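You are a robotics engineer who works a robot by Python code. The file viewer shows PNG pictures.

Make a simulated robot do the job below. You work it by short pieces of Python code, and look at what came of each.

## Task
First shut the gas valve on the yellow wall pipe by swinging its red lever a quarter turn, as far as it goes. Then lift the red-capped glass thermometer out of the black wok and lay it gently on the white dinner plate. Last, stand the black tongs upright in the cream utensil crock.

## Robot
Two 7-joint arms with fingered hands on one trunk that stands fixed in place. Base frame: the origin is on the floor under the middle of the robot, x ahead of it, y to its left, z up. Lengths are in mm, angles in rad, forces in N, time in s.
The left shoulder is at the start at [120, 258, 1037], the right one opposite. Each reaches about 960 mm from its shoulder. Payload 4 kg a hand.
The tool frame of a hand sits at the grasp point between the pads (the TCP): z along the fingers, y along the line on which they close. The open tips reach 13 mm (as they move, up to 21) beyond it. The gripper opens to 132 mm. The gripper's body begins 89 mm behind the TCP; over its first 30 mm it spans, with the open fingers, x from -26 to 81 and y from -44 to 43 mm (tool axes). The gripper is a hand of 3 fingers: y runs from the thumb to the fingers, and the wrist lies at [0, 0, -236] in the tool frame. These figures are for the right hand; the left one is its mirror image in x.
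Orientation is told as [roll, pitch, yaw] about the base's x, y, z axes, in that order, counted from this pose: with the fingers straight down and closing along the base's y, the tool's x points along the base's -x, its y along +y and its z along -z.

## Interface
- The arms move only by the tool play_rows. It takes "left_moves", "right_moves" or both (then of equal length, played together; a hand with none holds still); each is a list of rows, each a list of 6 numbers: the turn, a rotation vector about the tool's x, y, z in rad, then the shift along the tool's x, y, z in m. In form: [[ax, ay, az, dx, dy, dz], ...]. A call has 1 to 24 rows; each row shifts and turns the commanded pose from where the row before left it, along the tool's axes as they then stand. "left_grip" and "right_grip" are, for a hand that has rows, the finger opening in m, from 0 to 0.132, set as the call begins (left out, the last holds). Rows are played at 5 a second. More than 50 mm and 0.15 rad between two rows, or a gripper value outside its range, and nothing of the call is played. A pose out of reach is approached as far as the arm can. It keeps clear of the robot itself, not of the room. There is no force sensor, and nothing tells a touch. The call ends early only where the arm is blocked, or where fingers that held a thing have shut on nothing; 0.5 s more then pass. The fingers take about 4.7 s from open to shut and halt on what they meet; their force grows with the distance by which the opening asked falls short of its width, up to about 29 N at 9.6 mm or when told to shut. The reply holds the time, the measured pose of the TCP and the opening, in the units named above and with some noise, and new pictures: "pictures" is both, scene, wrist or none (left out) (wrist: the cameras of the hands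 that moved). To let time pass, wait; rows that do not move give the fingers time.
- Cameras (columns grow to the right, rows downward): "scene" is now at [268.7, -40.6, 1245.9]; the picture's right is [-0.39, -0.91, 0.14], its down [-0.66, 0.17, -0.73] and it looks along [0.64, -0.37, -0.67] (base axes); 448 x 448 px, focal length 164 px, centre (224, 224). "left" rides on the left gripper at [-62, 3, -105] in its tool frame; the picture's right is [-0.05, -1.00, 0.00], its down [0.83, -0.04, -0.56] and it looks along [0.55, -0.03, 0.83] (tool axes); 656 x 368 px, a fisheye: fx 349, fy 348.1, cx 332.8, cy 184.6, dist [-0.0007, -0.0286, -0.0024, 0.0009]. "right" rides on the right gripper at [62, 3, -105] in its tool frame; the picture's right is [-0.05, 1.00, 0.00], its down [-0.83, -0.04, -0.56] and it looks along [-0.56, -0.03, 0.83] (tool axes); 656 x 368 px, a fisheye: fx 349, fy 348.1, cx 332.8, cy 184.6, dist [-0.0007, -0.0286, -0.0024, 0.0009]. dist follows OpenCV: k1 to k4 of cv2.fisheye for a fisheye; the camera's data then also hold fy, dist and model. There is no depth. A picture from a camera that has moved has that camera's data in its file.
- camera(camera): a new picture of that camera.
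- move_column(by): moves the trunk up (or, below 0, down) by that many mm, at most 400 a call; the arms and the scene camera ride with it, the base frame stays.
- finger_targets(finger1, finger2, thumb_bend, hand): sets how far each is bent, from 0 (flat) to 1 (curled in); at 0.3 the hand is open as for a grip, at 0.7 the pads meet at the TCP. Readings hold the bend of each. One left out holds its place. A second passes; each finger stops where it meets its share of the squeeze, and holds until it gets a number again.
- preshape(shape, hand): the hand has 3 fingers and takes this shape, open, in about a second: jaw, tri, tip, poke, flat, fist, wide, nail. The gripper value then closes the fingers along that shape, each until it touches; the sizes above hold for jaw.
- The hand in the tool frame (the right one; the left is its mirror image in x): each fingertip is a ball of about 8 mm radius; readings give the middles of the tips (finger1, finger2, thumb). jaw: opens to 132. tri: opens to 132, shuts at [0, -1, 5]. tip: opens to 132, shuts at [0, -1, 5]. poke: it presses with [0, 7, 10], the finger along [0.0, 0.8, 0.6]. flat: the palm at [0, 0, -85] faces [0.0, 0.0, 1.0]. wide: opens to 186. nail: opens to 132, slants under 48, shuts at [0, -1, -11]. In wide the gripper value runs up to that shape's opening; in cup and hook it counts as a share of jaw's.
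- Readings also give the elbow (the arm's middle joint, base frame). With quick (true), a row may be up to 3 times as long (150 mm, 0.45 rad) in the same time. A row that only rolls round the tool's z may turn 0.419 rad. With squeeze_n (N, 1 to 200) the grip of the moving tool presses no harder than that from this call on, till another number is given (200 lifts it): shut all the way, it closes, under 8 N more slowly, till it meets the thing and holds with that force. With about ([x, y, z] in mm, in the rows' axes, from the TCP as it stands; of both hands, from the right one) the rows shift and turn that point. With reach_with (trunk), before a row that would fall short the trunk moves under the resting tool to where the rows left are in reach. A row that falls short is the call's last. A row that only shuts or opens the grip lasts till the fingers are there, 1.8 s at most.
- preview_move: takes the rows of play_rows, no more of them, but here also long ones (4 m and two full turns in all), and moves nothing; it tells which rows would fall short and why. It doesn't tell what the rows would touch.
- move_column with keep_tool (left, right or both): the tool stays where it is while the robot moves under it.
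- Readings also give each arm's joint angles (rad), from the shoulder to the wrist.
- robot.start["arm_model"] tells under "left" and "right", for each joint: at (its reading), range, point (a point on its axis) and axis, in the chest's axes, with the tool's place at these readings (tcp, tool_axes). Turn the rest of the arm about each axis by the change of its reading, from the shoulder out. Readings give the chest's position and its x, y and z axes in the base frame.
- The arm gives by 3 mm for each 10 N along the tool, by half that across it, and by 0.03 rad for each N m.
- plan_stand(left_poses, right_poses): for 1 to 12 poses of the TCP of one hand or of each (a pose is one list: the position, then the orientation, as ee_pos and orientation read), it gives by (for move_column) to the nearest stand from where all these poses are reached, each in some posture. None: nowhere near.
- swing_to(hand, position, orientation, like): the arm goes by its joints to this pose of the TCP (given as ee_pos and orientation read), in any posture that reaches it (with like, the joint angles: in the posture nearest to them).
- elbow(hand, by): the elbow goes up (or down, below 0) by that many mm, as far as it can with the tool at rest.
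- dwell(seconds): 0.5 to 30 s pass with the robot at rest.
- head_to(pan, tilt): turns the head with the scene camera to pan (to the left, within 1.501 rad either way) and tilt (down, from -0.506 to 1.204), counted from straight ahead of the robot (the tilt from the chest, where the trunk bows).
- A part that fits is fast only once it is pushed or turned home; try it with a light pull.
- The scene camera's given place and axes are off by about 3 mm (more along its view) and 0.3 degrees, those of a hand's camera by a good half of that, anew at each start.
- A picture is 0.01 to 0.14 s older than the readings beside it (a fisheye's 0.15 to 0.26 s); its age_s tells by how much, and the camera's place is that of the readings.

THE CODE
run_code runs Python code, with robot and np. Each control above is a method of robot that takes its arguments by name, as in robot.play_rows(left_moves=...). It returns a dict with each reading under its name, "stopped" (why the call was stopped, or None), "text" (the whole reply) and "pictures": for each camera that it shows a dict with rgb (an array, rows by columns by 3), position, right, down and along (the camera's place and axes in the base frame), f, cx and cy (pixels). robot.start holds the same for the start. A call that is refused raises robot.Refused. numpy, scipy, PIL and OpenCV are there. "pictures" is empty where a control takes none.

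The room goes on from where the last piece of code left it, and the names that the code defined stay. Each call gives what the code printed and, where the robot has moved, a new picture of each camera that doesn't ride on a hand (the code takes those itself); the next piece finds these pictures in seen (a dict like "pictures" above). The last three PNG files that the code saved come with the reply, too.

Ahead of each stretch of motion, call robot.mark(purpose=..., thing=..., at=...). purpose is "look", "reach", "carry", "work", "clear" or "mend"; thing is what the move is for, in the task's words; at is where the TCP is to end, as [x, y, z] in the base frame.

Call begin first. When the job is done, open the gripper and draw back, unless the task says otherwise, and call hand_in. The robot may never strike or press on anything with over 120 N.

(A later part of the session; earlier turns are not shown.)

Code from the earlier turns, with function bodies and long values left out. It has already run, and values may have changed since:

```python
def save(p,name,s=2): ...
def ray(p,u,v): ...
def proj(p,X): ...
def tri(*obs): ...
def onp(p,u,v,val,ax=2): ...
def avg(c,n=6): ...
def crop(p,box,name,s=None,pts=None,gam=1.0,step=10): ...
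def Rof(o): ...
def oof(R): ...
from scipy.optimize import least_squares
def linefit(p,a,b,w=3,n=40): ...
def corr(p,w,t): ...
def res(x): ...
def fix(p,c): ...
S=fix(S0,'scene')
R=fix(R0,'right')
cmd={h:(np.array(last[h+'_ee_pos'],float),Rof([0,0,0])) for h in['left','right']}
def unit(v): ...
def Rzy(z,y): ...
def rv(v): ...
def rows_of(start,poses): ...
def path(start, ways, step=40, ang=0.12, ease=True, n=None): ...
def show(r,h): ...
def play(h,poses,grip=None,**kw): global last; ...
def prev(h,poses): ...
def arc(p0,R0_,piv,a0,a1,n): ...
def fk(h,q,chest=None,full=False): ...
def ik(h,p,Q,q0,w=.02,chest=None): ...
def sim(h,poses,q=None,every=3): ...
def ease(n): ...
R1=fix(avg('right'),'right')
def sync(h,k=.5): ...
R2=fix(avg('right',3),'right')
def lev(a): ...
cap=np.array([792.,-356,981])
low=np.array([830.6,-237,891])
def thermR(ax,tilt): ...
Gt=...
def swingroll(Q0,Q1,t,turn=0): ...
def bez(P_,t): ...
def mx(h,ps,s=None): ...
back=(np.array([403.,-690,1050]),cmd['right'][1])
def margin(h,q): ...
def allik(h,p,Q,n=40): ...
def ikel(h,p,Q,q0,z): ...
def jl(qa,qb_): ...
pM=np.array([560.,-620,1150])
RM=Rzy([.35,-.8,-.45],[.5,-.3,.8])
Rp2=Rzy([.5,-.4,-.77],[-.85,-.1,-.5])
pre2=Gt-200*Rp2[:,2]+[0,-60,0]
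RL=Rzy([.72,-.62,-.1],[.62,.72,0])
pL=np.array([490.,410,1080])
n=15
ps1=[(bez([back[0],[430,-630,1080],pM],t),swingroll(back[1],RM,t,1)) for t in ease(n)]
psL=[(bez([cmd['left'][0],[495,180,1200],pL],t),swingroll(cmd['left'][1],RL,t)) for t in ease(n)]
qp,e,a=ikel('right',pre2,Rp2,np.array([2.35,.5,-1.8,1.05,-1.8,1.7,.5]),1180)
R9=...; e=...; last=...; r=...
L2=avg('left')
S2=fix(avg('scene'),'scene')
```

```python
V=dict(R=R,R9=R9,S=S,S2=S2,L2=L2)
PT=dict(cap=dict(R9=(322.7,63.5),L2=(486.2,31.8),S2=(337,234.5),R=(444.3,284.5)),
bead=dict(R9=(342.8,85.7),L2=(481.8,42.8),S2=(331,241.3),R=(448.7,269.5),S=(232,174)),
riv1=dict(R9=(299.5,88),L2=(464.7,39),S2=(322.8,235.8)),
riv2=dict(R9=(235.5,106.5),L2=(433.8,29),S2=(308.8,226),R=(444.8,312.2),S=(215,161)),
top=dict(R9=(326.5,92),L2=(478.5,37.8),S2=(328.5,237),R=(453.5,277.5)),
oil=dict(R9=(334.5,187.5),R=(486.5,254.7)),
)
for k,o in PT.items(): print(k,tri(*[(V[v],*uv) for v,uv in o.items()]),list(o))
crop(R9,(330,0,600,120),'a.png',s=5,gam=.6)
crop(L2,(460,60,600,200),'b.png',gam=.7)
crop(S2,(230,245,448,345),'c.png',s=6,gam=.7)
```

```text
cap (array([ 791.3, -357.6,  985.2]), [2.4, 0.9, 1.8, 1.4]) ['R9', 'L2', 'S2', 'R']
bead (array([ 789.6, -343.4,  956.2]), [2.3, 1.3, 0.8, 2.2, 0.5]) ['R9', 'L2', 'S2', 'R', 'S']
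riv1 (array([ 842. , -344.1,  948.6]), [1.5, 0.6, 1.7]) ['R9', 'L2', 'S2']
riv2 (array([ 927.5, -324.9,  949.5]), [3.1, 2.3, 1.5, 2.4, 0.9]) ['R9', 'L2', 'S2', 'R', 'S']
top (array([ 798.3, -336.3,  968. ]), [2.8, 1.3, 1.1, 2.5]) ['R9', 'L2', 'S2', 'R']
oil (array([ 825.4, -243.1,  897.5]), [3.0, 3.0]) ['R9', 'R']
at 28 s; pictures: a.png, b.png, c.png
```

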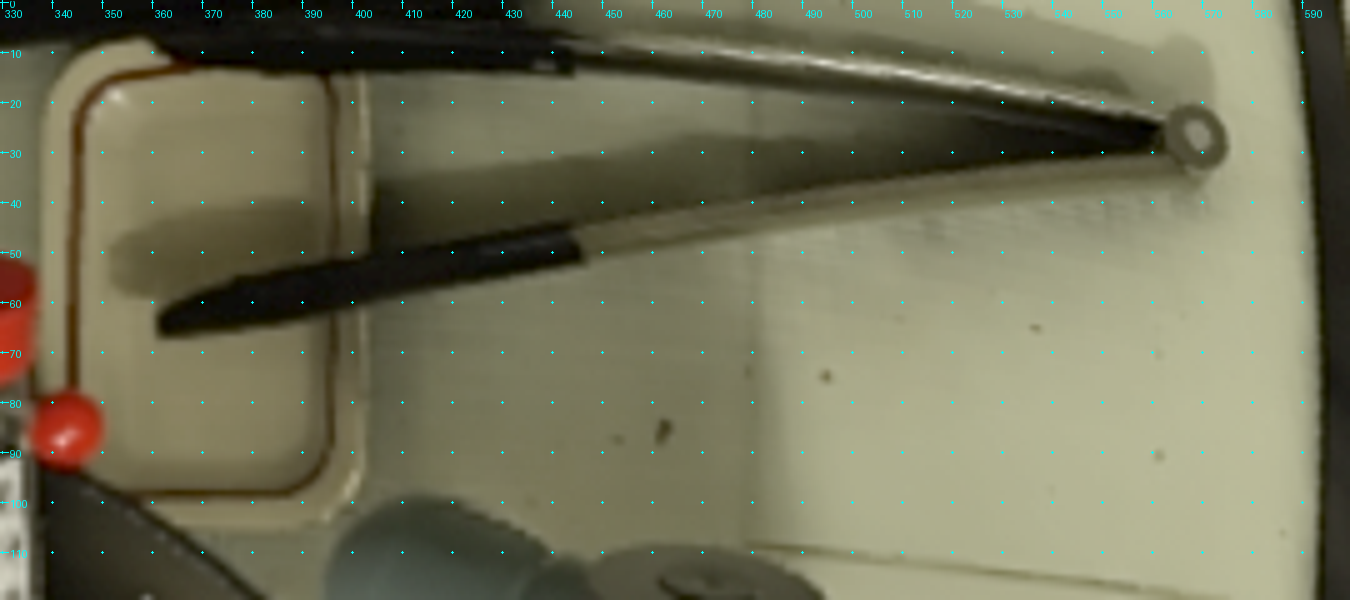

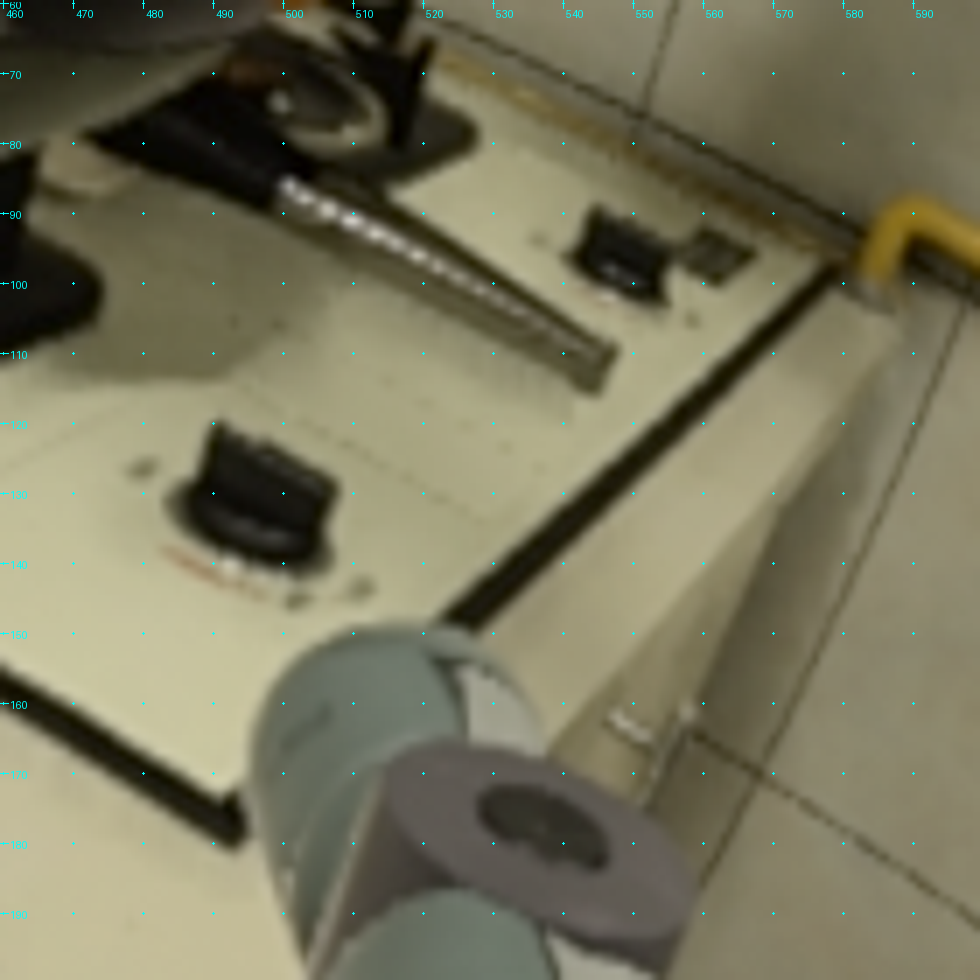

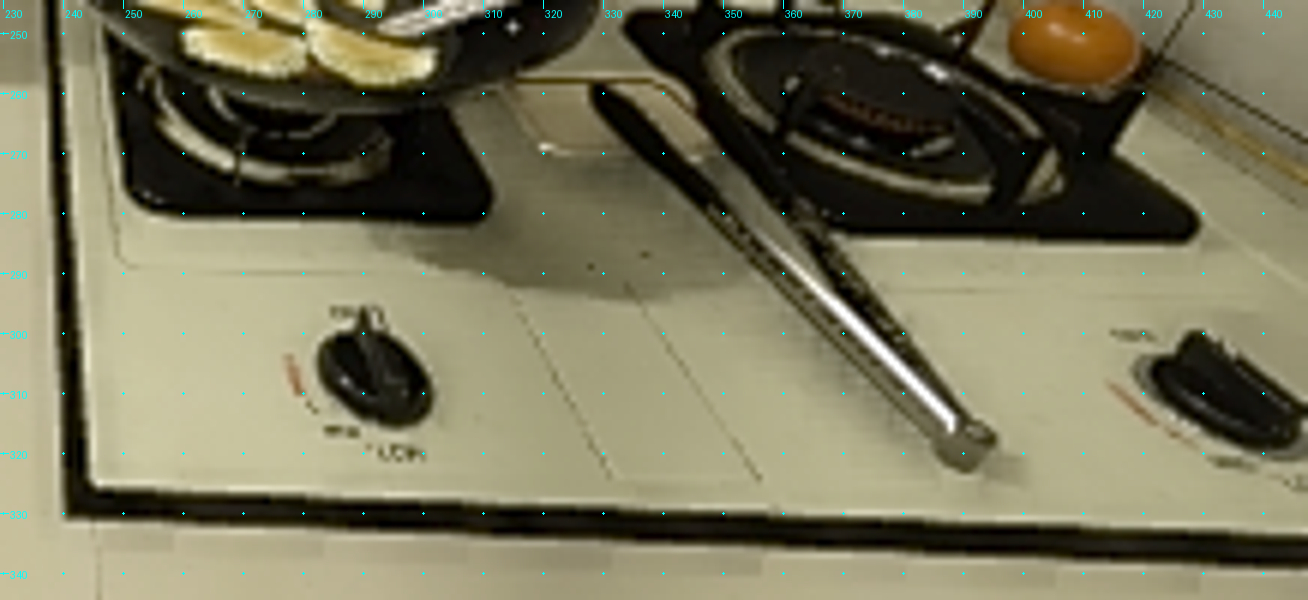

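```python
V.update(R1=R1,R2=R2)
PT.update(spot=dict(R9=(462,85.7),R=(425,188.7),S2=(336.8,286.7)),
hinge=dict(R9=(568.7,27),R=(391.7,137),S2=(392.5,316.5),L2=(546,109),S=(269,224.7)),
corner=dict(S=(157.3,265.2),R=(592.3,112.6),S2=(240,330.7),L2=(493.3,181.3)),
label=dict(S=(311.8,215.9),R=(238,147.3),L2=(561.7,96)),
orange=dict(S=(284,179),R=(241.7,272),S2=(408.5,251.7)),
rs=dict(R=(138,34.5),R1=(315.3,82.3),R2=(326,50),S=(403.5,223.3)),
lt=dict(R1=(322,174),R2=(336,221),S=(427.5,238.8)),
lh=dict(R1=(324,19.5),R=(140.8,67.5)))
def bundle(V,PT):
    vs=list(V);ks=list(PT);X0=np.array([tri(*[(V[v],*uv) for v,uv in PT[k].items()])[0] for k in ks])
    sm=dict(S=np.r_[[.004]*3,3,3,5],R=np.r_[[.003]*3,[1.7]*3],L=np.r_[[.003]*3,[1.7]*3]);sv=np.r_[[.002]*3,[.7]*3]
    def views(x):
        out={}
        for i,v in enumerate(vs):
            j='SRL'.index(v[0]);d=x[6*j:6*j+6]*sm[v[0]]+x[18+6*i:24+6*i]*sv;out[v]=corr(V[v],d[:3],d[3:])
        return out
    n=18+6*len(vs)
    def f(x):
        W=views(x);X=X0+x[n:].reshape(-1,3)
        return np.r_[np.concatenate([(proj(W[v],X[i])-uv)/(.35 if v[0]=='S' else .6) for i,k in enumerate(ks) for v,uv in PT[k].items()]),x[:n]]
    s=least_squares(f,np.zeros(n+3*len(ks)),loss='soft_l1');print('rms',s.fun.std(),{c:(s.x[6*j:6*j+6]*sm[c]).round(4).tolist() for j,c in enumerate('SRL')})
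    return views(s.x),dict(zip(ks,X0+s.x[n:].reshape(-1,3))),{c:s.x[6*j:6*j+6]*sm[c] for j,c in enumerate('SRL')}
W,X,mount=bundle(V,PT)
for k,o in PT.items(): print(k,X[k].round(1),tri(*[(W[v],*uv) for v,uv in o.items()])[1])
crop(L2,(250,130,480,295),'a.png',s=6,gam=2)
crop(S2,(110,255,225,350),'b.png',gam=2)
crop(L2,(245,20,350,145),'c.png',gam=1.5)
```

```text
rms 0.37620508242115697 {'S': [0.0008, -0.0009, 0.0005, 1.526, -0.2637, -1.5545], 'R': [-0.0029, -0.0036, 0.0006, -0.084, -0.0238, -0.5768], 'L': [-0.0003, 0.001, -0.0006, 0.0137, -0.0967, -0.1007]}
cap [ 792.6 -359.1  985.6] [0.5, 0.8, 1.6, 0.9]
bead [ 790.4 -344.7  956.8] [0.3, 0.2, 0.5, 0.6, 0.2]
riv1 [ 841.5 -343.9  949.9] [0.3, 0.5, 0.5]
riv2 [ 928.9 -326.5  950.2] [0.3, 1.1, 2.0, 0.9, 0.4]
top [ 798.8 -337.9  968.6] [0.2, 0.6, 0.9, 0.6]
oil [ 832.  -242.1  892.4] [0.7, 0.7]
spot [ 718.6 -365.2  814.4] [0.5, 0.8, 1.3]
hinge [ 595.2 -436.3  838.8] [0.8, 0.2, 0.7, 0.8, 0.5]
corner [553.4 -21.1 820.4] [0.7, 0.7, 0.7, 0.2]
label [ 609.2 -697.4  817.7] [0.3, 0.4, 0.2]
orange [ 894.4 -747.8  846.3] [0.6, 0.3, 0.8]
rs [ 370.8 -739.1  979.1] [0.3, 0.1, 0.2, 0.4]
lt [ 306.  -736.7  979. ] [0.1, 0.2, 0.2]
lh [ 409.6 -739.4  987. ] [0.1, 0.1]
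at 28 s; pictures: a.png, b.png, c.png
```

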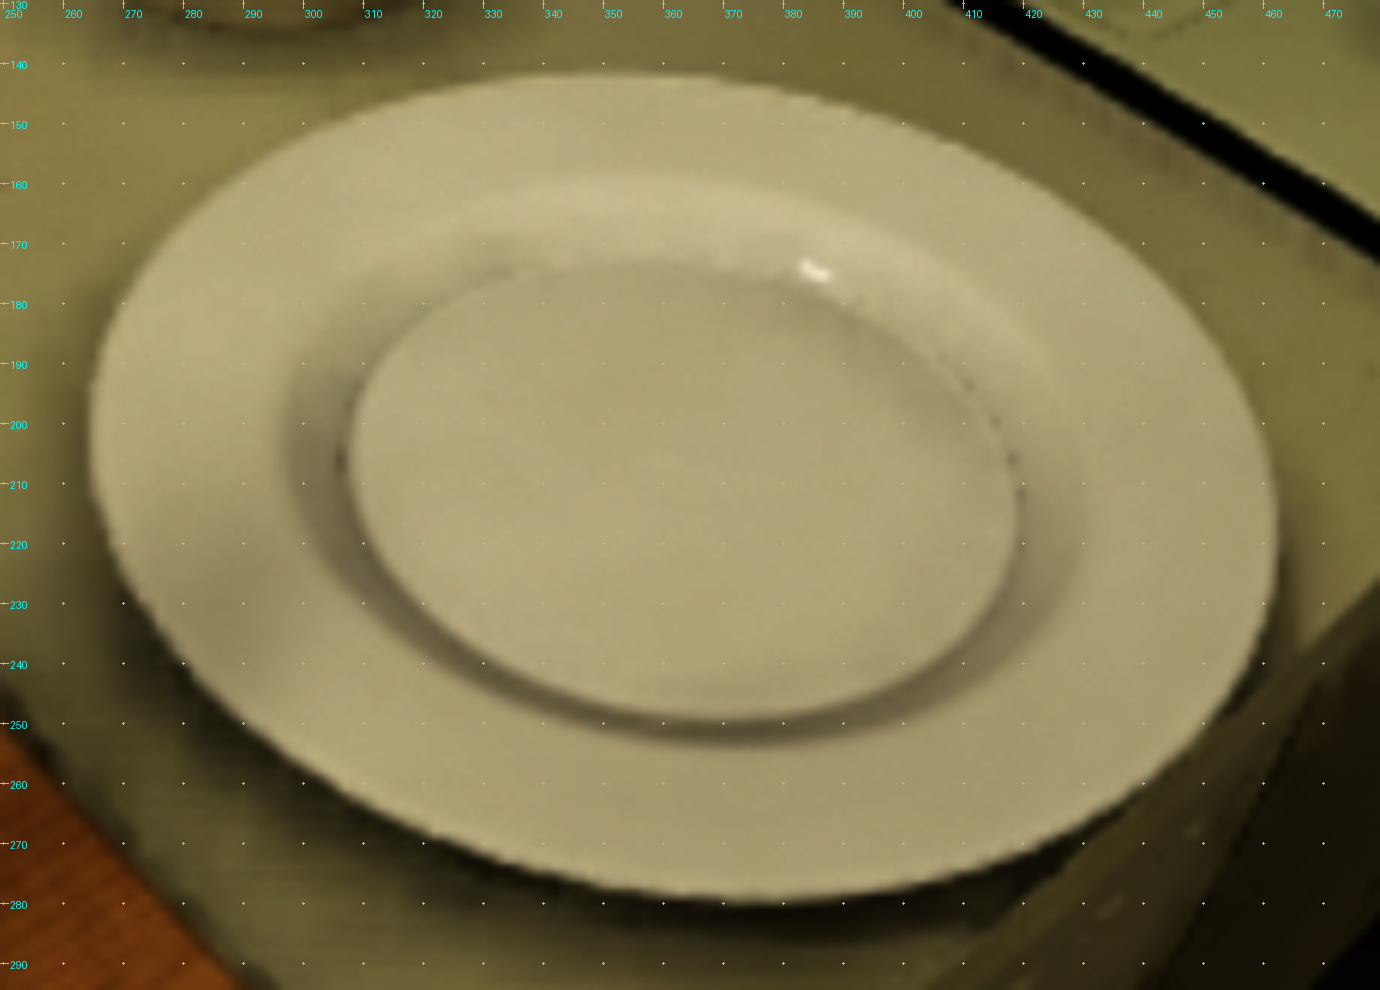

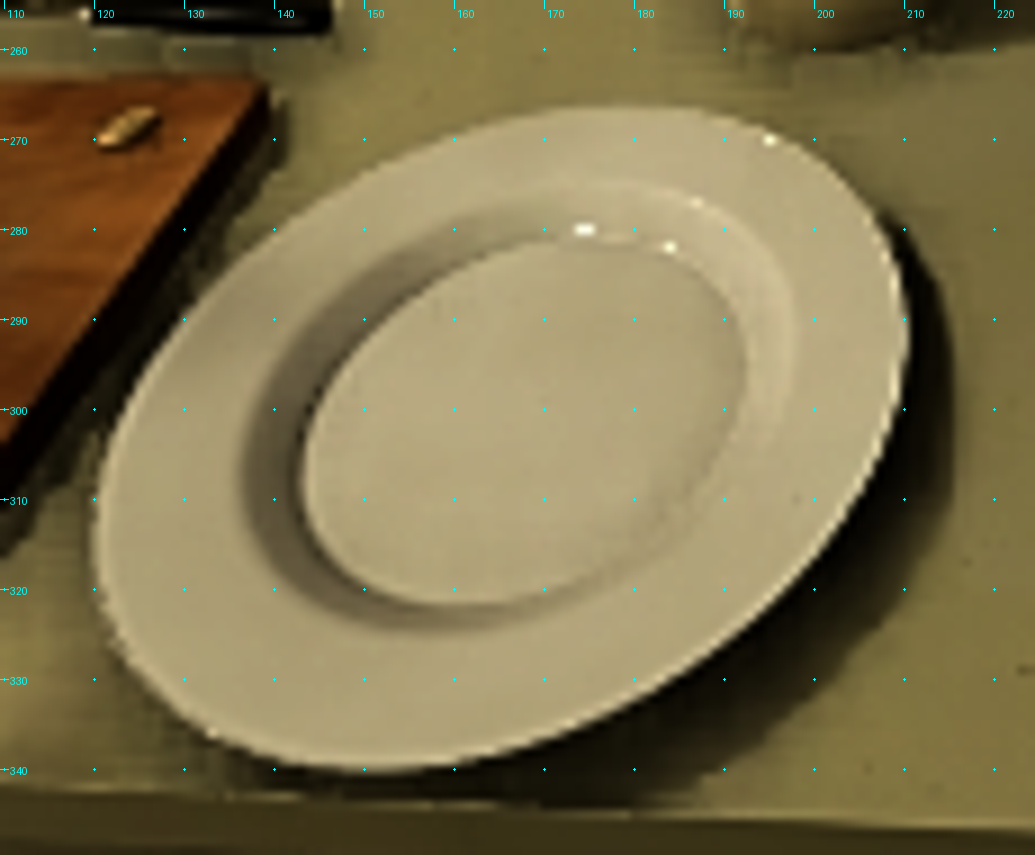

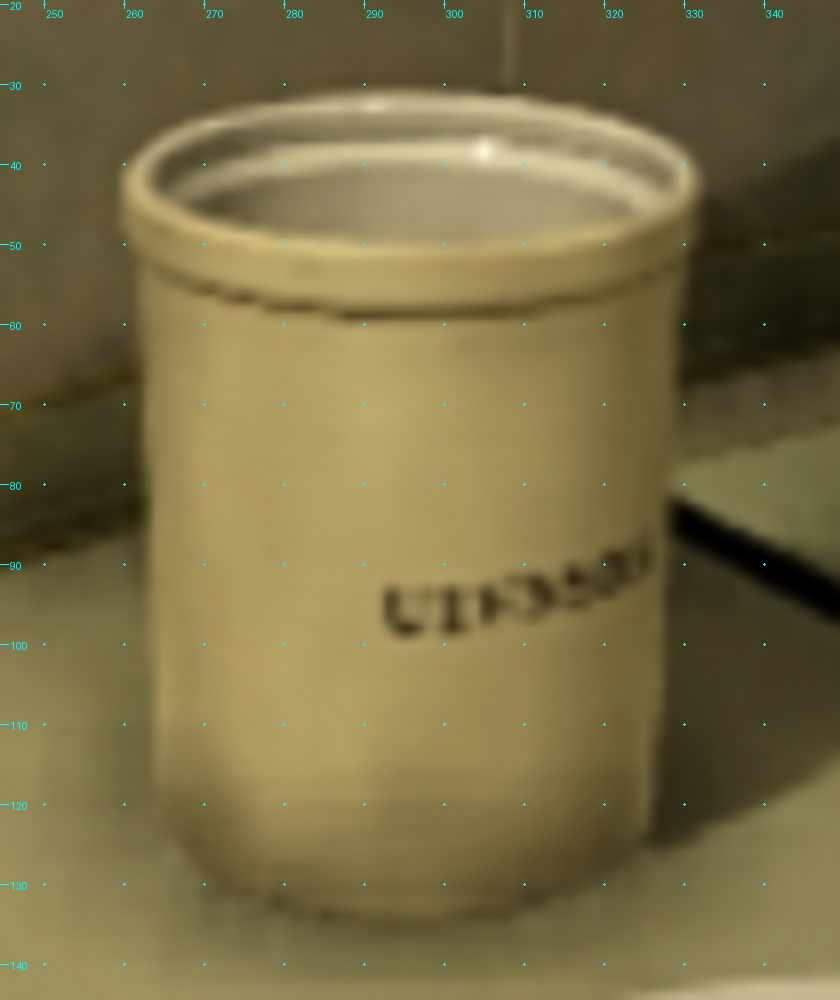

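```python
def circ(obs,x0):
    def f(x): return [np.linalg.norm((lambda o,d:o+d*(x[2]-o[2])/d[2])(*ray(p,*uv))[:2]-x[:2])-x[3] for p,L in obs for uv in L]
    s=least_squares(f,x0);print(s.x.round(1),'rms',s.fun.std().round(2));return s.x
rim=circ([(W['L2'],[(264.2,200),(350,141.6),(462.3,216),(375,280),(300,258.5),(440,259),(300,151.5),(420,160.5)]),(W['S2'],[(119.7,314),(180,266.2),(210.5,291),(152,340.2),(140,280),(190,325.3)]),(W['S'],[(118.5,242),(83,220.4),(15,311.6),(80,292),(30,232.5)])],[640,190,840,135])
well=circ([(W['L2'],[(296,201),(355,158),(431,212),(372,254),(320,240.5)]),(W['S2'],[(135.7,307),(176,274.3),(198,291),(158,325.2),(150,283)])],[640,190,830,90])
flo=circ([(W['L2'],[(307.5,206),(358,173),(419,213),(370,249.2),(320,233.5),(410,235)]),(W['S2'],[(143.2,308),(175,281),(192.6,295),(160,321.6),(150,292)]),(W['S'],[(21,276),(96.5,250),(42,287.5),(75,238.7)])],[640,190,820,75])
crk=circ([(W['L2'],[(261.3,42),(296,32),(330.5,42),(296,50.3),(280,49.3),(320,47.5),(275,34.3),(320,34.5)]),(W['S'],[(60.5,163),(86,153),(106.5,159),(80,168.7)]),(W['R'],[(637,266),(604,296.5),(620,289),(615,273.5)])],[840,130,980,60])
print('crock base',[onp(W['L2'],295,134.5,z) for z in(810,815,820)])
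wok=circ([(W['R9'],[(290,80.5),(350,96),(380,118),(449,265),(189,255),(440,320),(215,115)]),(W['L2'],[(440,27.5),(470,39),(498.5,60),(450,64.5),(351.5,30)]),(W['S2'],[(329.3,244),(290,217.5),(235.5,232)])],[850,-180,955,170])
print('oil',circ([(W['R9'],[(312,145),(400,245),(340,320),(249,220),(370,167.5)]),(W['S'],[(185,171),(160.5,181),(213.5,184)])],[850,-180,890,100]))
cap=X['cap'];ax=unit(cap-X['oil']);print(ax,np.degrees(np.arcsin(ax[2])))
def onax(p,u,v,c,a):
    o,d=ray(p,u,v);t=np.linalg.lstsq(np.array([a,-d]).T,o-c,rcond=None)[0];return t.round(1),(c+t[0]*a).round(1)
for uv in[(321.5,40.5),(322.6,56.3),(326.5,92),(334.5,207)]:print(onax(W['R9'],*uv,cap,ax))
b=X['bead']-cap;print('bead',b@ax,b-ax*(b@ax),np.linalg.norm(b-ax*(b@ax)))
crop(W['L2'],(420,10,520,90),'b.png',gam=.6,pts=[cap-ax*s for s in range(0,180,15)])
crop(W['S2'],(275,215,355,275),'c.png',gam=.6,pts=[cap-ax*s for s in range(0,180,15)])
```

```text
[644.7 204.7 842.2 135.5] rms 1.84
[644.8 205.3 838.3  94.8] rms 1.46
[643.4 205.6 824.2  76.4] rms 1.36
[902.  132.1 980.1  57.9] rms 3.52
crock base [array([873. , 158.3, 810. ]), array([866.4, 162.9, 815. ]), array([859.7, 167.6, 820. ])]
[ 854.9 -181.4  957.   169. ] rms 3.81
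[ 852.2 -183.3  897.   105.2] rms 1.31
oil [ 852.207 -183.271  896.976  105.225]
[-0.255 -0.756  0.602] 37.04445954256492
(array([ 20.4, 266.6]), array([ 787.3, -374.5,  997.9]))
(array([  6.5, 273.1]), array([ 790.9, -363.9,  989.5]))
(array([-28.1, 291.6]), array([ 799.7, -337.8,  968.7]))
(array([-190.4,  407.6]), array([ 841.1, -215. ,  870.9]))
bead -27.70717574667185 [ -9.204  -6.558 -12.131] 16.579593421600737
at 28 s; pictures: b.png, c.png
```

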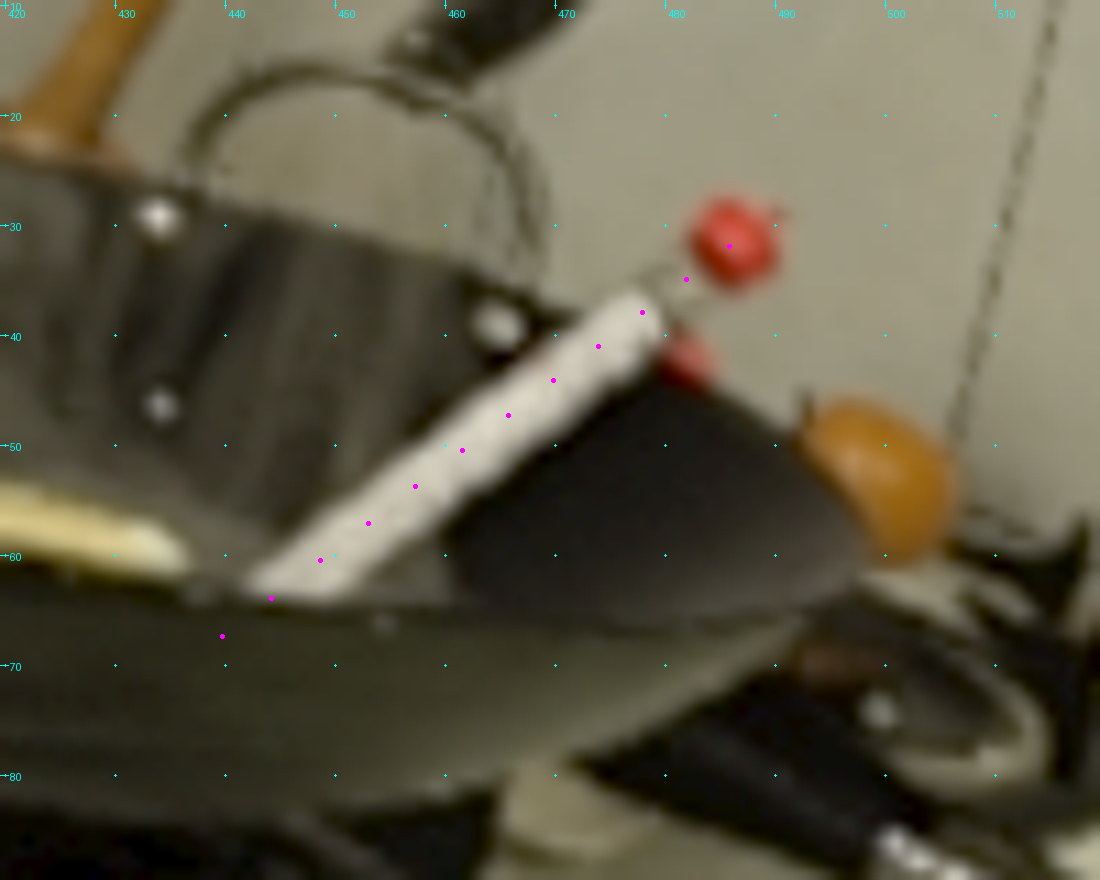

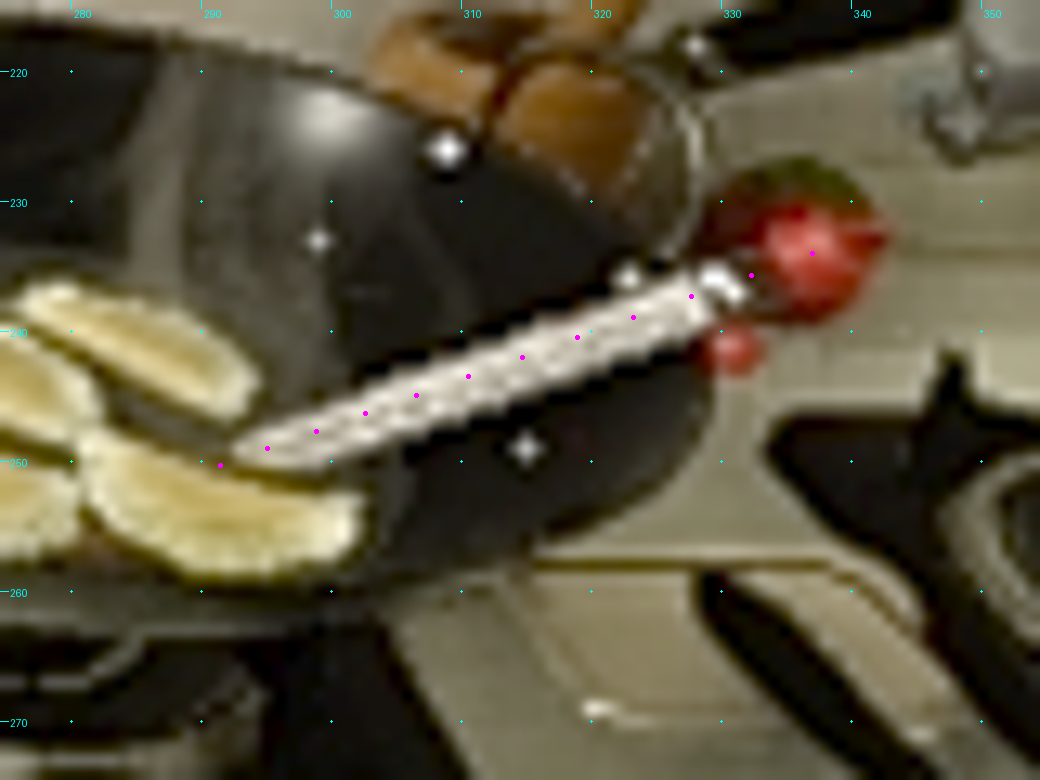

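```python
fix0=fix
def fix(p,c):
    m=mount[c[0].upper()];return corr(fix0(p,c),m[:3],m[3:])
def tipsW(h): return [np.array(last[h+'_ee_pos'])+Rof(last[h+'_orientation'])@np.array(t) for t in last[h+'_fingertips']]
print([proj(W['L2'],t).round(1) for t in tipsW('left')],[proj(W['R9'],t).round(1) for t in tipsW('right')])
ax=unit(cap-(X['oil']+[0.5,0.5,1.2]))
wc=np.array([854,-182,1072.])
for tl in(.12,.2,.28):
    Rt=thermR(ax,tl);c=cap-74*ax;Gt=c-4*Rt[:,2]
    print(tl,Gt,[round(205-np.linalg.norm(Gt+Rt@np.array(t)-wc)-8.5,1) for t in([12,24,5],[-12,24,5],[0,-26,4])])
    ps=path(cmd['right'],[(Gt-60*Rt[:,2],Rt),(Gt,Rt)],step=25)
    q=sim('right',ps,every=5);prev('right',ps)
```

```text
[array([134.2, 123.8]), array([149.1, 176.3]), array([514.9, 170.7])] [array([414.7, 119.3]), array([410.9, 179. ]), array([242.7, 158.5])]
0.12 [ 812.01  -300.377  944.7  ] [np.float64(6.3), np.float64(9.5), np.float64(15.1)]
0 [ 717. -294. 1101.] [ 2.43  0.71 -1.58  1.4  -1.92  1.82  0.56] 0.0 0.0 elb [ 361. -454. 1175.]
5 [ 808. -265. 1024.] [ 2.24  0.08 -1.68  0.35 -2.02  1.88  0.3 ] 0.1 0.001 elb [ 444. -252. 1145.]
10 [ 812. -300.  945.] [ 2.06 -0.01 -0.92  0.13 -2.86  1.88  0.21] 2.9 0.016 elb [ 453. -228. 1107.]
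right hand would fall short: row 7, 8 (row 7: joint 4 at its end (1 is at the shoulder); short by 9.0 mm and 0.035 rad; another posture of the arm reaches the last pose; with reach_with the robot looks for a place from which the rows are in reach)
right fingertips at the last pose, as now bent (base frame): [[779.0, -305.0, 945.0], [786.0, -287.0, 931.0], [842.0, -311.0, 945.0]]
0.2 [ 811.702 -300.304  944.659] [np.float64(4.5), np.float64(7.7), np.float64(17.2)]
0 [ 717. -293. 1100.] [ 2.43  0.71 -1.58  1.4  -1.92  1.82  0.56] 0.0 0.0 elb [ 361. -454. 1175.]
5 [ 808. -263. 1012.] [ 2.23  0.11 -1.69  0.44 -2.02  1.88  0.36] 0.1 0.0 elb [ 445. -262. 1141.]
9 [ 812. -300.  945.] [ 2.13  0.11 -1.7   0.36 -2.07  1.85  0.35] 0.0 0.0 elb [ 454. -263. 1105.]
every row is in reach
right fingertips at the last pose, as now bent (base frame): [[780.0, -306.0, 943.0], [786.0, -288.0, 929.0], [843.0, -309.0, 947.0]]
0.28 [ 811.393 -300.247  944.598] [np.float64(2.8), np.float64(5.9), np.float64(19.2)]
0 [ 716. -293. 1100.] [ 2.43  0.72 -1.58  1.41 -1.92  1.82  0.57] 0.0 0.0 elb [ 360. -455. 1174.]
5 [ 801. -263. 1010.] [ 2.25  0.22 -1.7   0.66 -2.01  1.88  0.46] 0.0 0.0 elb [ 441. -299. 1145.]
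9 [ 811. -300.  945.] [ 2.15  0.22 -1.73  0.58 -2.04  1.82  0.45] 0.0 0.0 elb [ 450. -300. 1112.]
every row is in reach
right fingertips at the last pose, as now bent (base frame): [[780.0, -308.0, 941.0], [786.0, -290.0, 927.0], [842.0, -308.0, 949.0]]
at 28 s; pictures: scene
```

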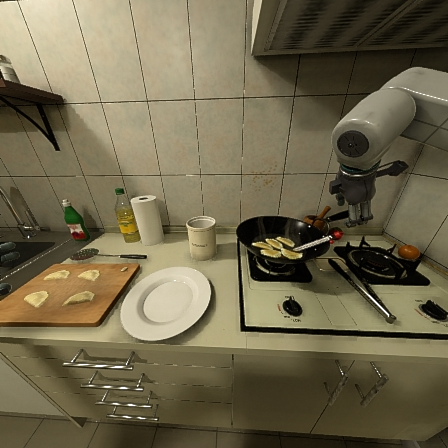

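```python
sync('right')
Rt=thermR(ax,.25);c=cap-74*ax;Gt=c-4*Rt[:,2]
robot.mark(purpose='reach',thing='red-capped glass thermometer',at=Gt.tolist())
s0=cmd['right']
ps=[(bez([s0[0],Gt-110*Rt[:,2]+[-10,-15,0],Gt-45*Rt[:,2]],t),swingroll(s0[1],Rt,t)) for t in ease(9)]
print(mx('right',ps))
r=play('right',ps,grip=0.032)
R10=fix(avg('right'),'right');L3=fix(avg('left'),'left')
A_=[cap-ax*s for s in range(0,200,20)]
crop(R10,(0,0,656,368),'a.png',s=2,pts=A_+tipsW('right'),gam=.7,step=20)
crop(L3,(400,0,520,90),'b.png',gam=.6,pts=A_+tipsW('right'))
```

```text
(np.float64(0.06420538532741121), np.float64(0.029881521818551342))
stopped None t 30.0 pos [810.1, -273.8, 979.5] ori [-0.247, 0.636, 1.249] w 32.8
  err [ 0.8 -1.7 -0.2] [0.003 0.002 0.004] q [2.196, 0.131, -1.719, 0.471, -2.033, 1.888, 0.403] elbow [449.9, -271.3, 1128.7] tips [[11.8, 23.9, 5.0], [-12.2, 24.5, 6.2], [0.1, -25.0, 3.5]]
at 30 s; pictures: scene, a.png, b.png
```

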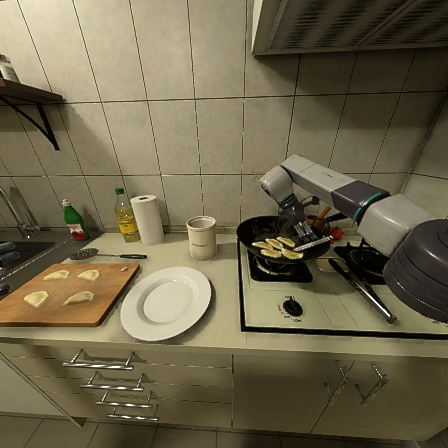

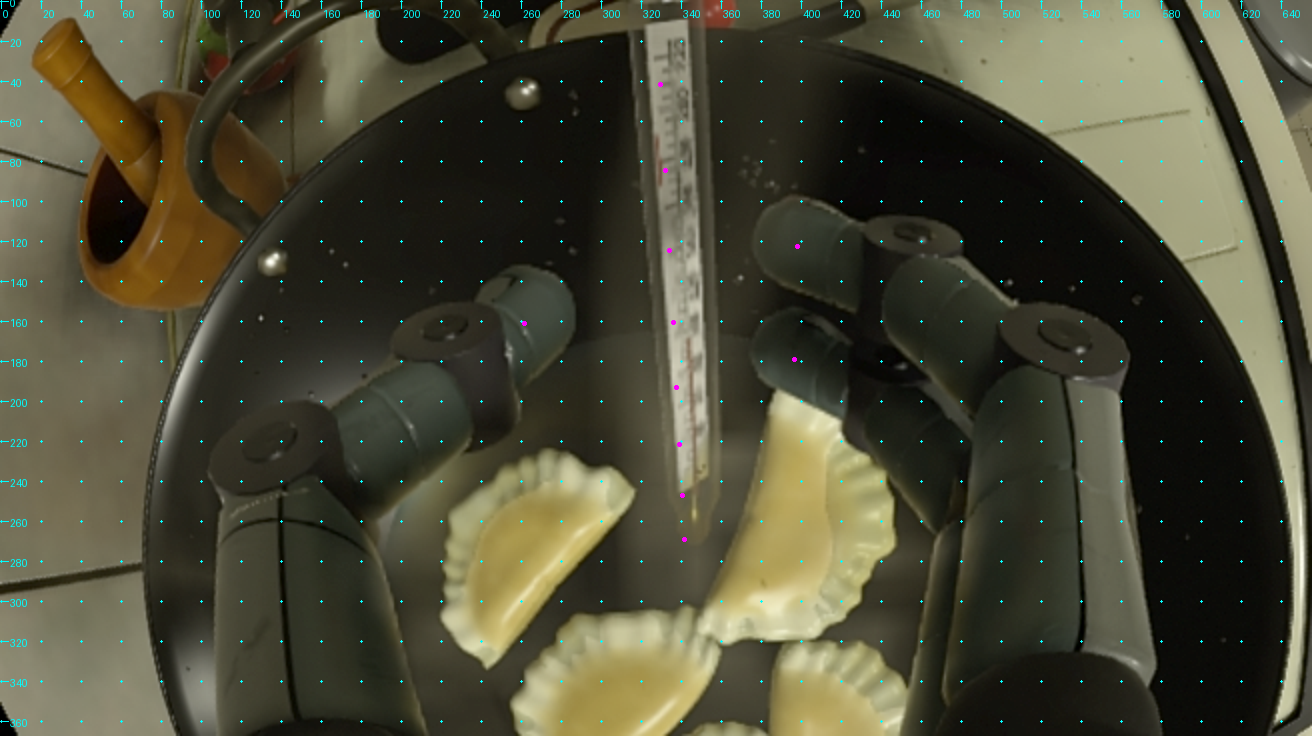

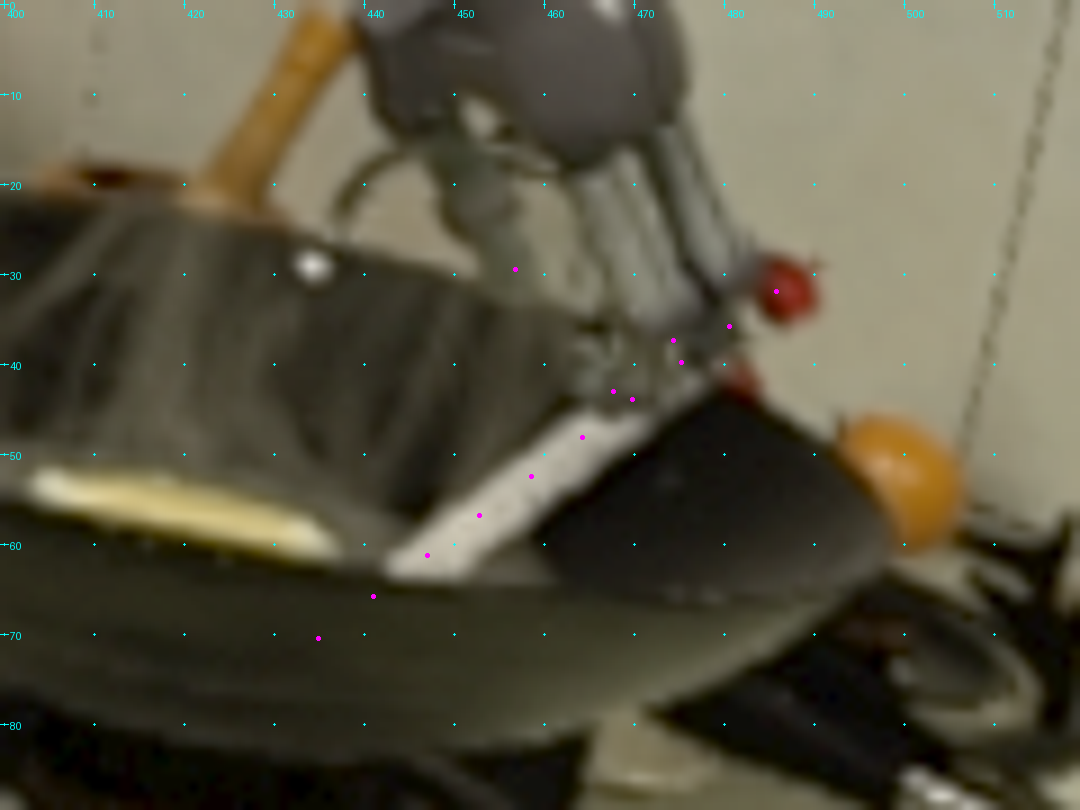

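```python
V['R10']=corr(R10,-mount['R'][:3],-mount['R'][3:])
PT['riv1']['R10']=(261,46);PT['riv2']['R10']=(136,130.5);PT['oil']['R10']=(345,237)
PT['tip']=dict(R10=(347.5,272),R9=(334.5,207),R=(494.5,252))
W2,X2,m2=bundle(V,PT)
for k in['cap','bead','riv1','riv2','top','oil','tip']: print(k,X2[k].round(1),tri(*[(W2[v],*uv) for v,uv in PT[k].items()])[1])
def MM(p): return np.array([p['right'],p['down'],p['along']]).T
def rel(x,pw,p): return p['position']+MM(p)@MM(pw).T@(x-pw['position'])
for k in['cap','top','oil','tip','bead']: print(k,Rt.T@(rel(X2[k],W2['R10'],R10)-Gt),Rt.T@(X2[k]-Gt))
crop(R10,(290,0,390,290),'a.png',s=5,gam=.6)
```

```text
rms 0.41691658399304027 {'S': [0.0004, -0.0005, 0.0004, 1.996, -0.2274, -1.6289], 'R': [-0.0017, -0.0031, 0.0005, 0.0528, 0.6634, -0.9865], 'L': [-0.0002, 0.0019, -0.0003, 0.5317, -0.2652, -0.0449]}
cap [ 790.9 -359.   986.2] [0.5, 0.9, 1.7, 1.0]
bead [ 788.8 -344.7  957.4] [0.3, 0.2, 0.6, 0.6, 0.3]
riv1 [ 838.6 -344.   951.6] [0.3, 0.4, 0.7, 0.6]
riv2 [ 926.8 -326.5  950.3] [0.4, 1.3, 1.9, 0.9, 0.5, 0.3]
top [ 797.2 -337.9  969.2] [0.2, 0.5, 0.9, 0.5]
oil [ 830.1 -242.1  893. ] [0.9, 0.8, 0.1]
tip [ 835.4 -219.   882.8] [0.6, 0.3, 0.3]
cap [75.223  1.886  4.631] [74.772  1.438  3.418]
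top [47.462  2.885  4.917] [47.01   2.435  3.719]
oil [-79.347   2.815   5.764] [-79.801   2.356   4.632]
tip [-104.337    3.741   -0.512] [-104.797    3.281   -1.631]
bead [47.713 12.139 17.975] [47.27  11.685 16.781]
at 30 s; pictures: a.png
```

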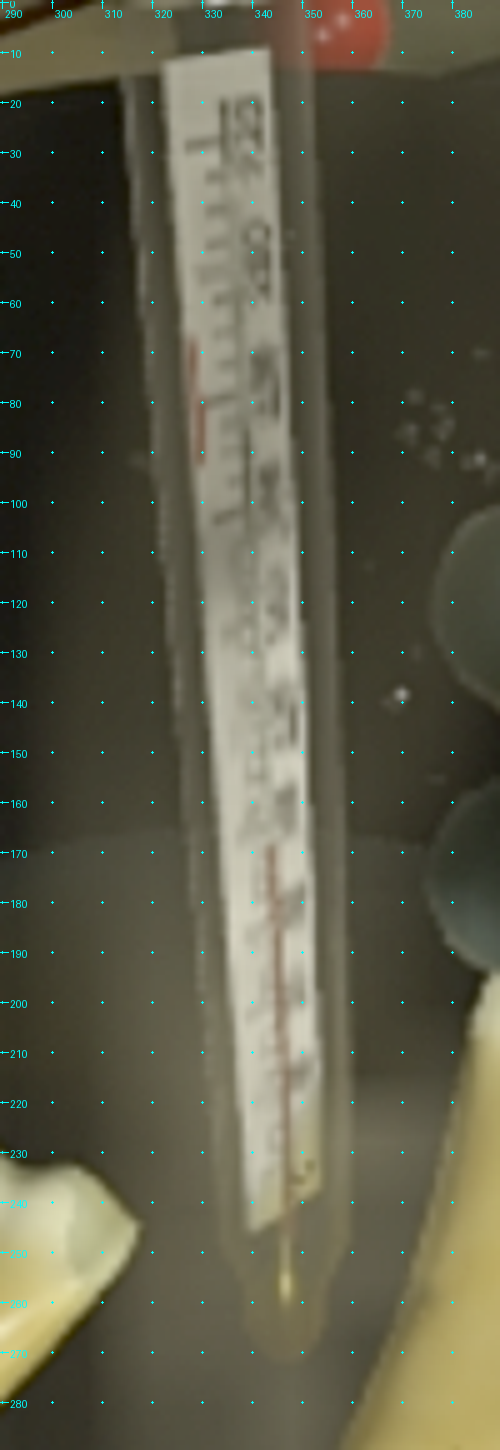

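```python
cmd['right']=((cmd['right'][0]+np.array(last['right_ee_pos']))/2,cmd['right'][1])
Gt2=Gt+Rt@np.array([0,2.9,0.3])
r=play('right',path(cmd['right'],[(Gt2,Rt)],step=12))
R11=fix(avg('right',3),'right');L3=fix(avg('left',3),'left')
cap=X2['cap'];ax=unit(cap-(X2['oil']+[.3,.8,1.2]))
A_=[cap-ax*s for s in range(0,200,20)]
crop(R11,(0,0,656,368),'a.png',s=2,pts=A_+tipsW('right'),gam=.7,step=20)
crop(L3,(400,0,520,90),'b.png',gam=.6,pts=A_+tipsW('right'))
crop(R11,(250,20,420,340),'c.png',s=4,gam=.6)
```

```text
stopped None t 31.5 pos [807.9, -298.6, 944.0] ori [-0.249, 0.637, 1.248] w 32.8
  err [-0.8  1.4  0.2] [0.001 0.    0.004] q [2.159, 0.23, -1.731, 0.602, -2.028, 1.855, 0.461] elbow [447.6, -303.1, 1114.8] tips [[11.5, 22.4, 4.4], [-12.2, 24.5, 6.2], [0.1, -25.0, 3.5]]
at 31 s; pictures: scene, a.png, b.png, c.png
```

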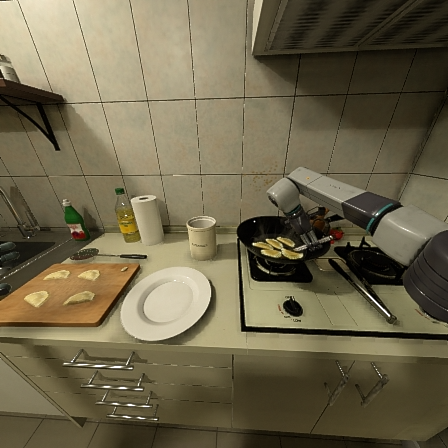

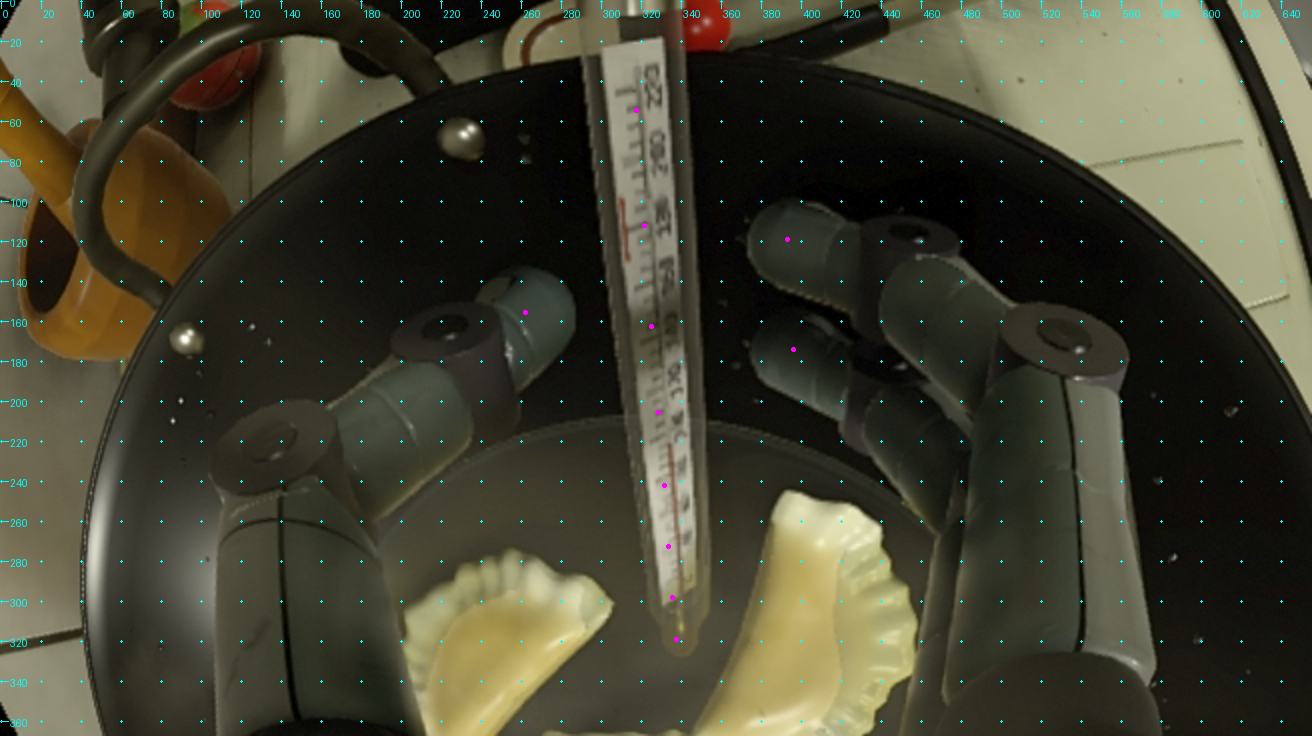

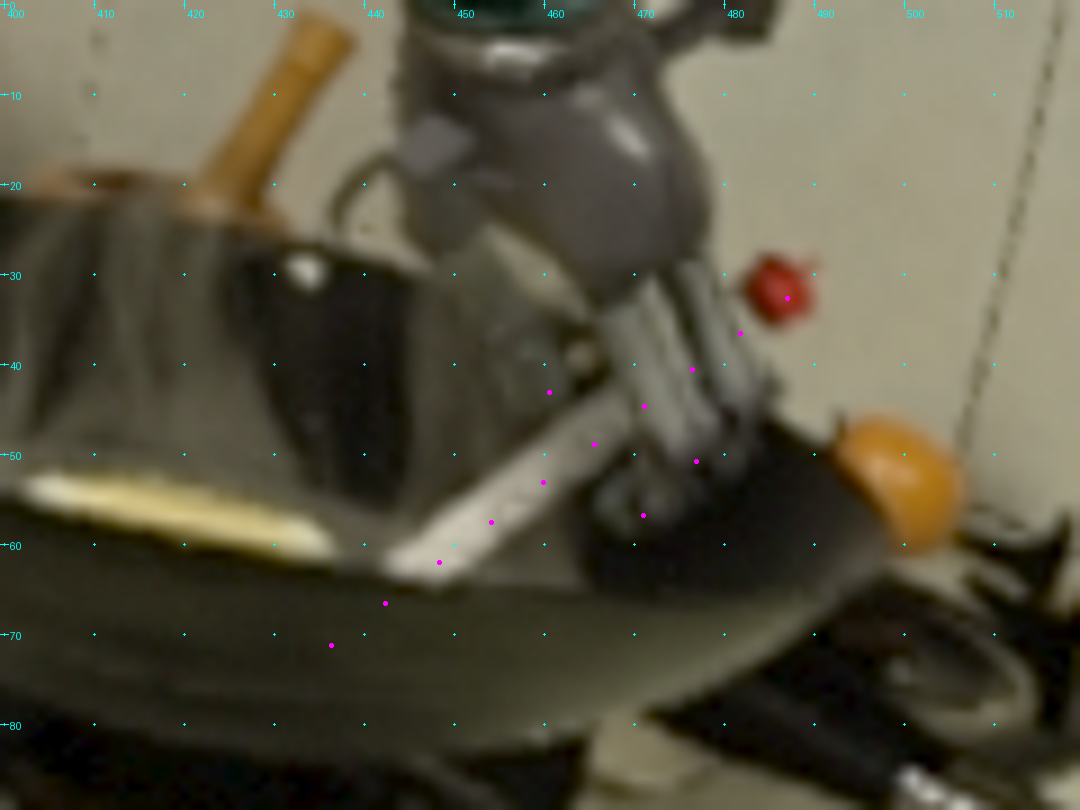

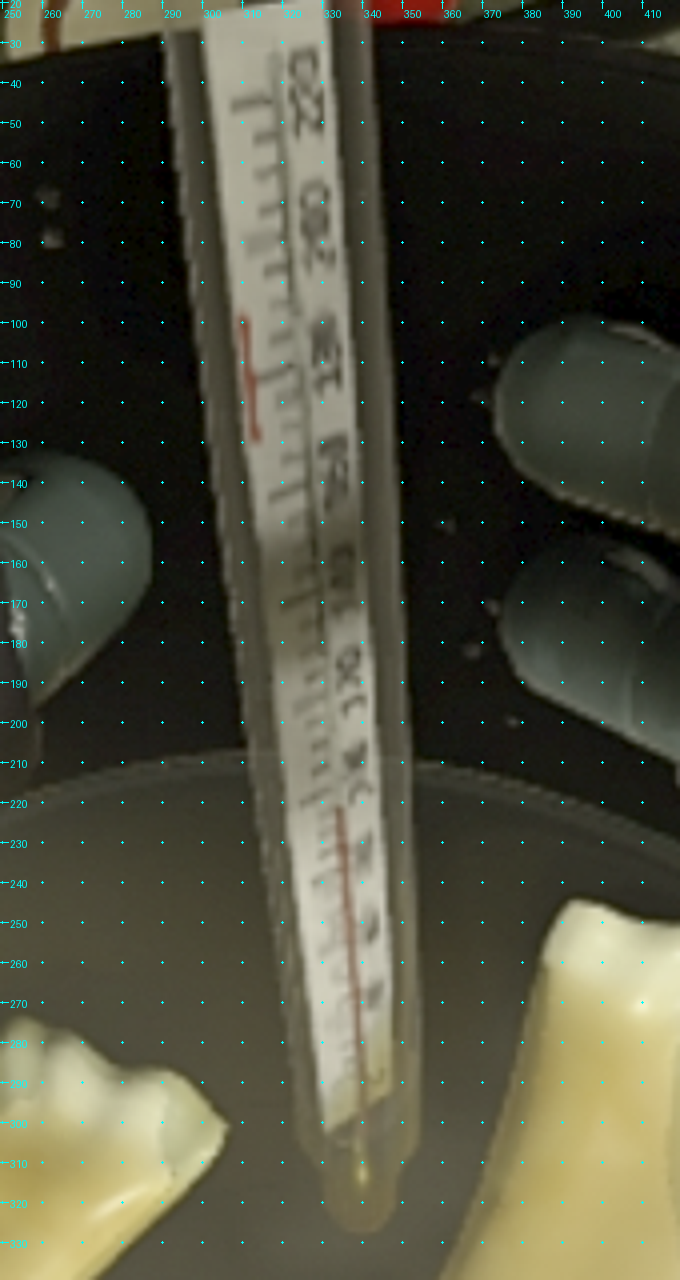

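```python
Tp=np.array(last['right_ee_pos']);TQ=Rof(last['right_orientation'])
print(TQ.T@(R10['position']-Tp),TQ.T@(R11['position']-Tp))
for a,b in[((332.6,10.5),(315.5,20.2)),((328,67.3),(310,98)),((329.7,92),(313.3,129.7)),((343.7,168.5),(334.2,221)),((339,245.5),(331,302)),((346.7,272),(339.7,327)),((261,46),(230,68.5)),((136,130.5),(92.5,169))]:
    x,e=tri((R10,*a),(R11,*b));print(x,e,(TQ.T@(x-Tp)).round(1))
```

```text
[  62.186   -0.899 -147.527] [  59.67     4.203 -106.592]
[ 795.6 -327.1  986. ] [0.7, 0.7] [ 49.8  -1.2 -15.5]
[ 803.9 -310.4  974.9] [0.4, 0.4] [ 28.4  -4.2 -16.9]
[ 806.9 -303.9  966. ] [0.3, 0.3] [ 17.4  -4.3 -13.9]
[ 813.2 -276.6  937.7] [0.3, 0.3] [-21.9  -0.2  -8.6]
[ 830.  -239.7  908.3] [0.4, 0.4] [-71.8  -4.3  -7.9]
[ 832.5 -222.1  894.2] [0.2, 0.2] [-94.2  -1.   -7.8]
[ 834.1 -337.7  960.1] [1.4, 1.4] [ 32.7 -35.1  13.2]
[ 916.8 -321.6  958.2] [1.3, 1.3] [  -1.8 -111.8    8.8]
at 31 s; pictures: none, as the robot has not moved
```

```python
r=play('right',[cmd['right']],grip=0.0,squeeze_n=8)
R12=fix(avg('right',3),'right');L4=fix(avg('left',3),'left')
crop(R12,(0,0,656,368),'a.png',s=2,pts=tipsW('right'),gam=.7,step=20)
crop(L4,(400,0,520,90),'b.png',gam=.6,pts=A_+tipsW('right'))
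```

```text
stopped None t 33.4 pos [808.1, -299.4, 943.0] ori [-0.248, 0.637, 1.248] w 11.7
  err [-0.6  0.6 -0.8] [0.001 0.001 0.004] q [2.157, 0.234, -1.731, 0.606, -2.028, 1.855, 0.463] elbow [449.5, -306.4, 1113.7] tips [[12.0, 8.9, 5.4], [-12.3, 10.5, 4.8], [0.0, -18.9, 4.1]]
at 33 s; pictures: scene, a.png, b.png
```

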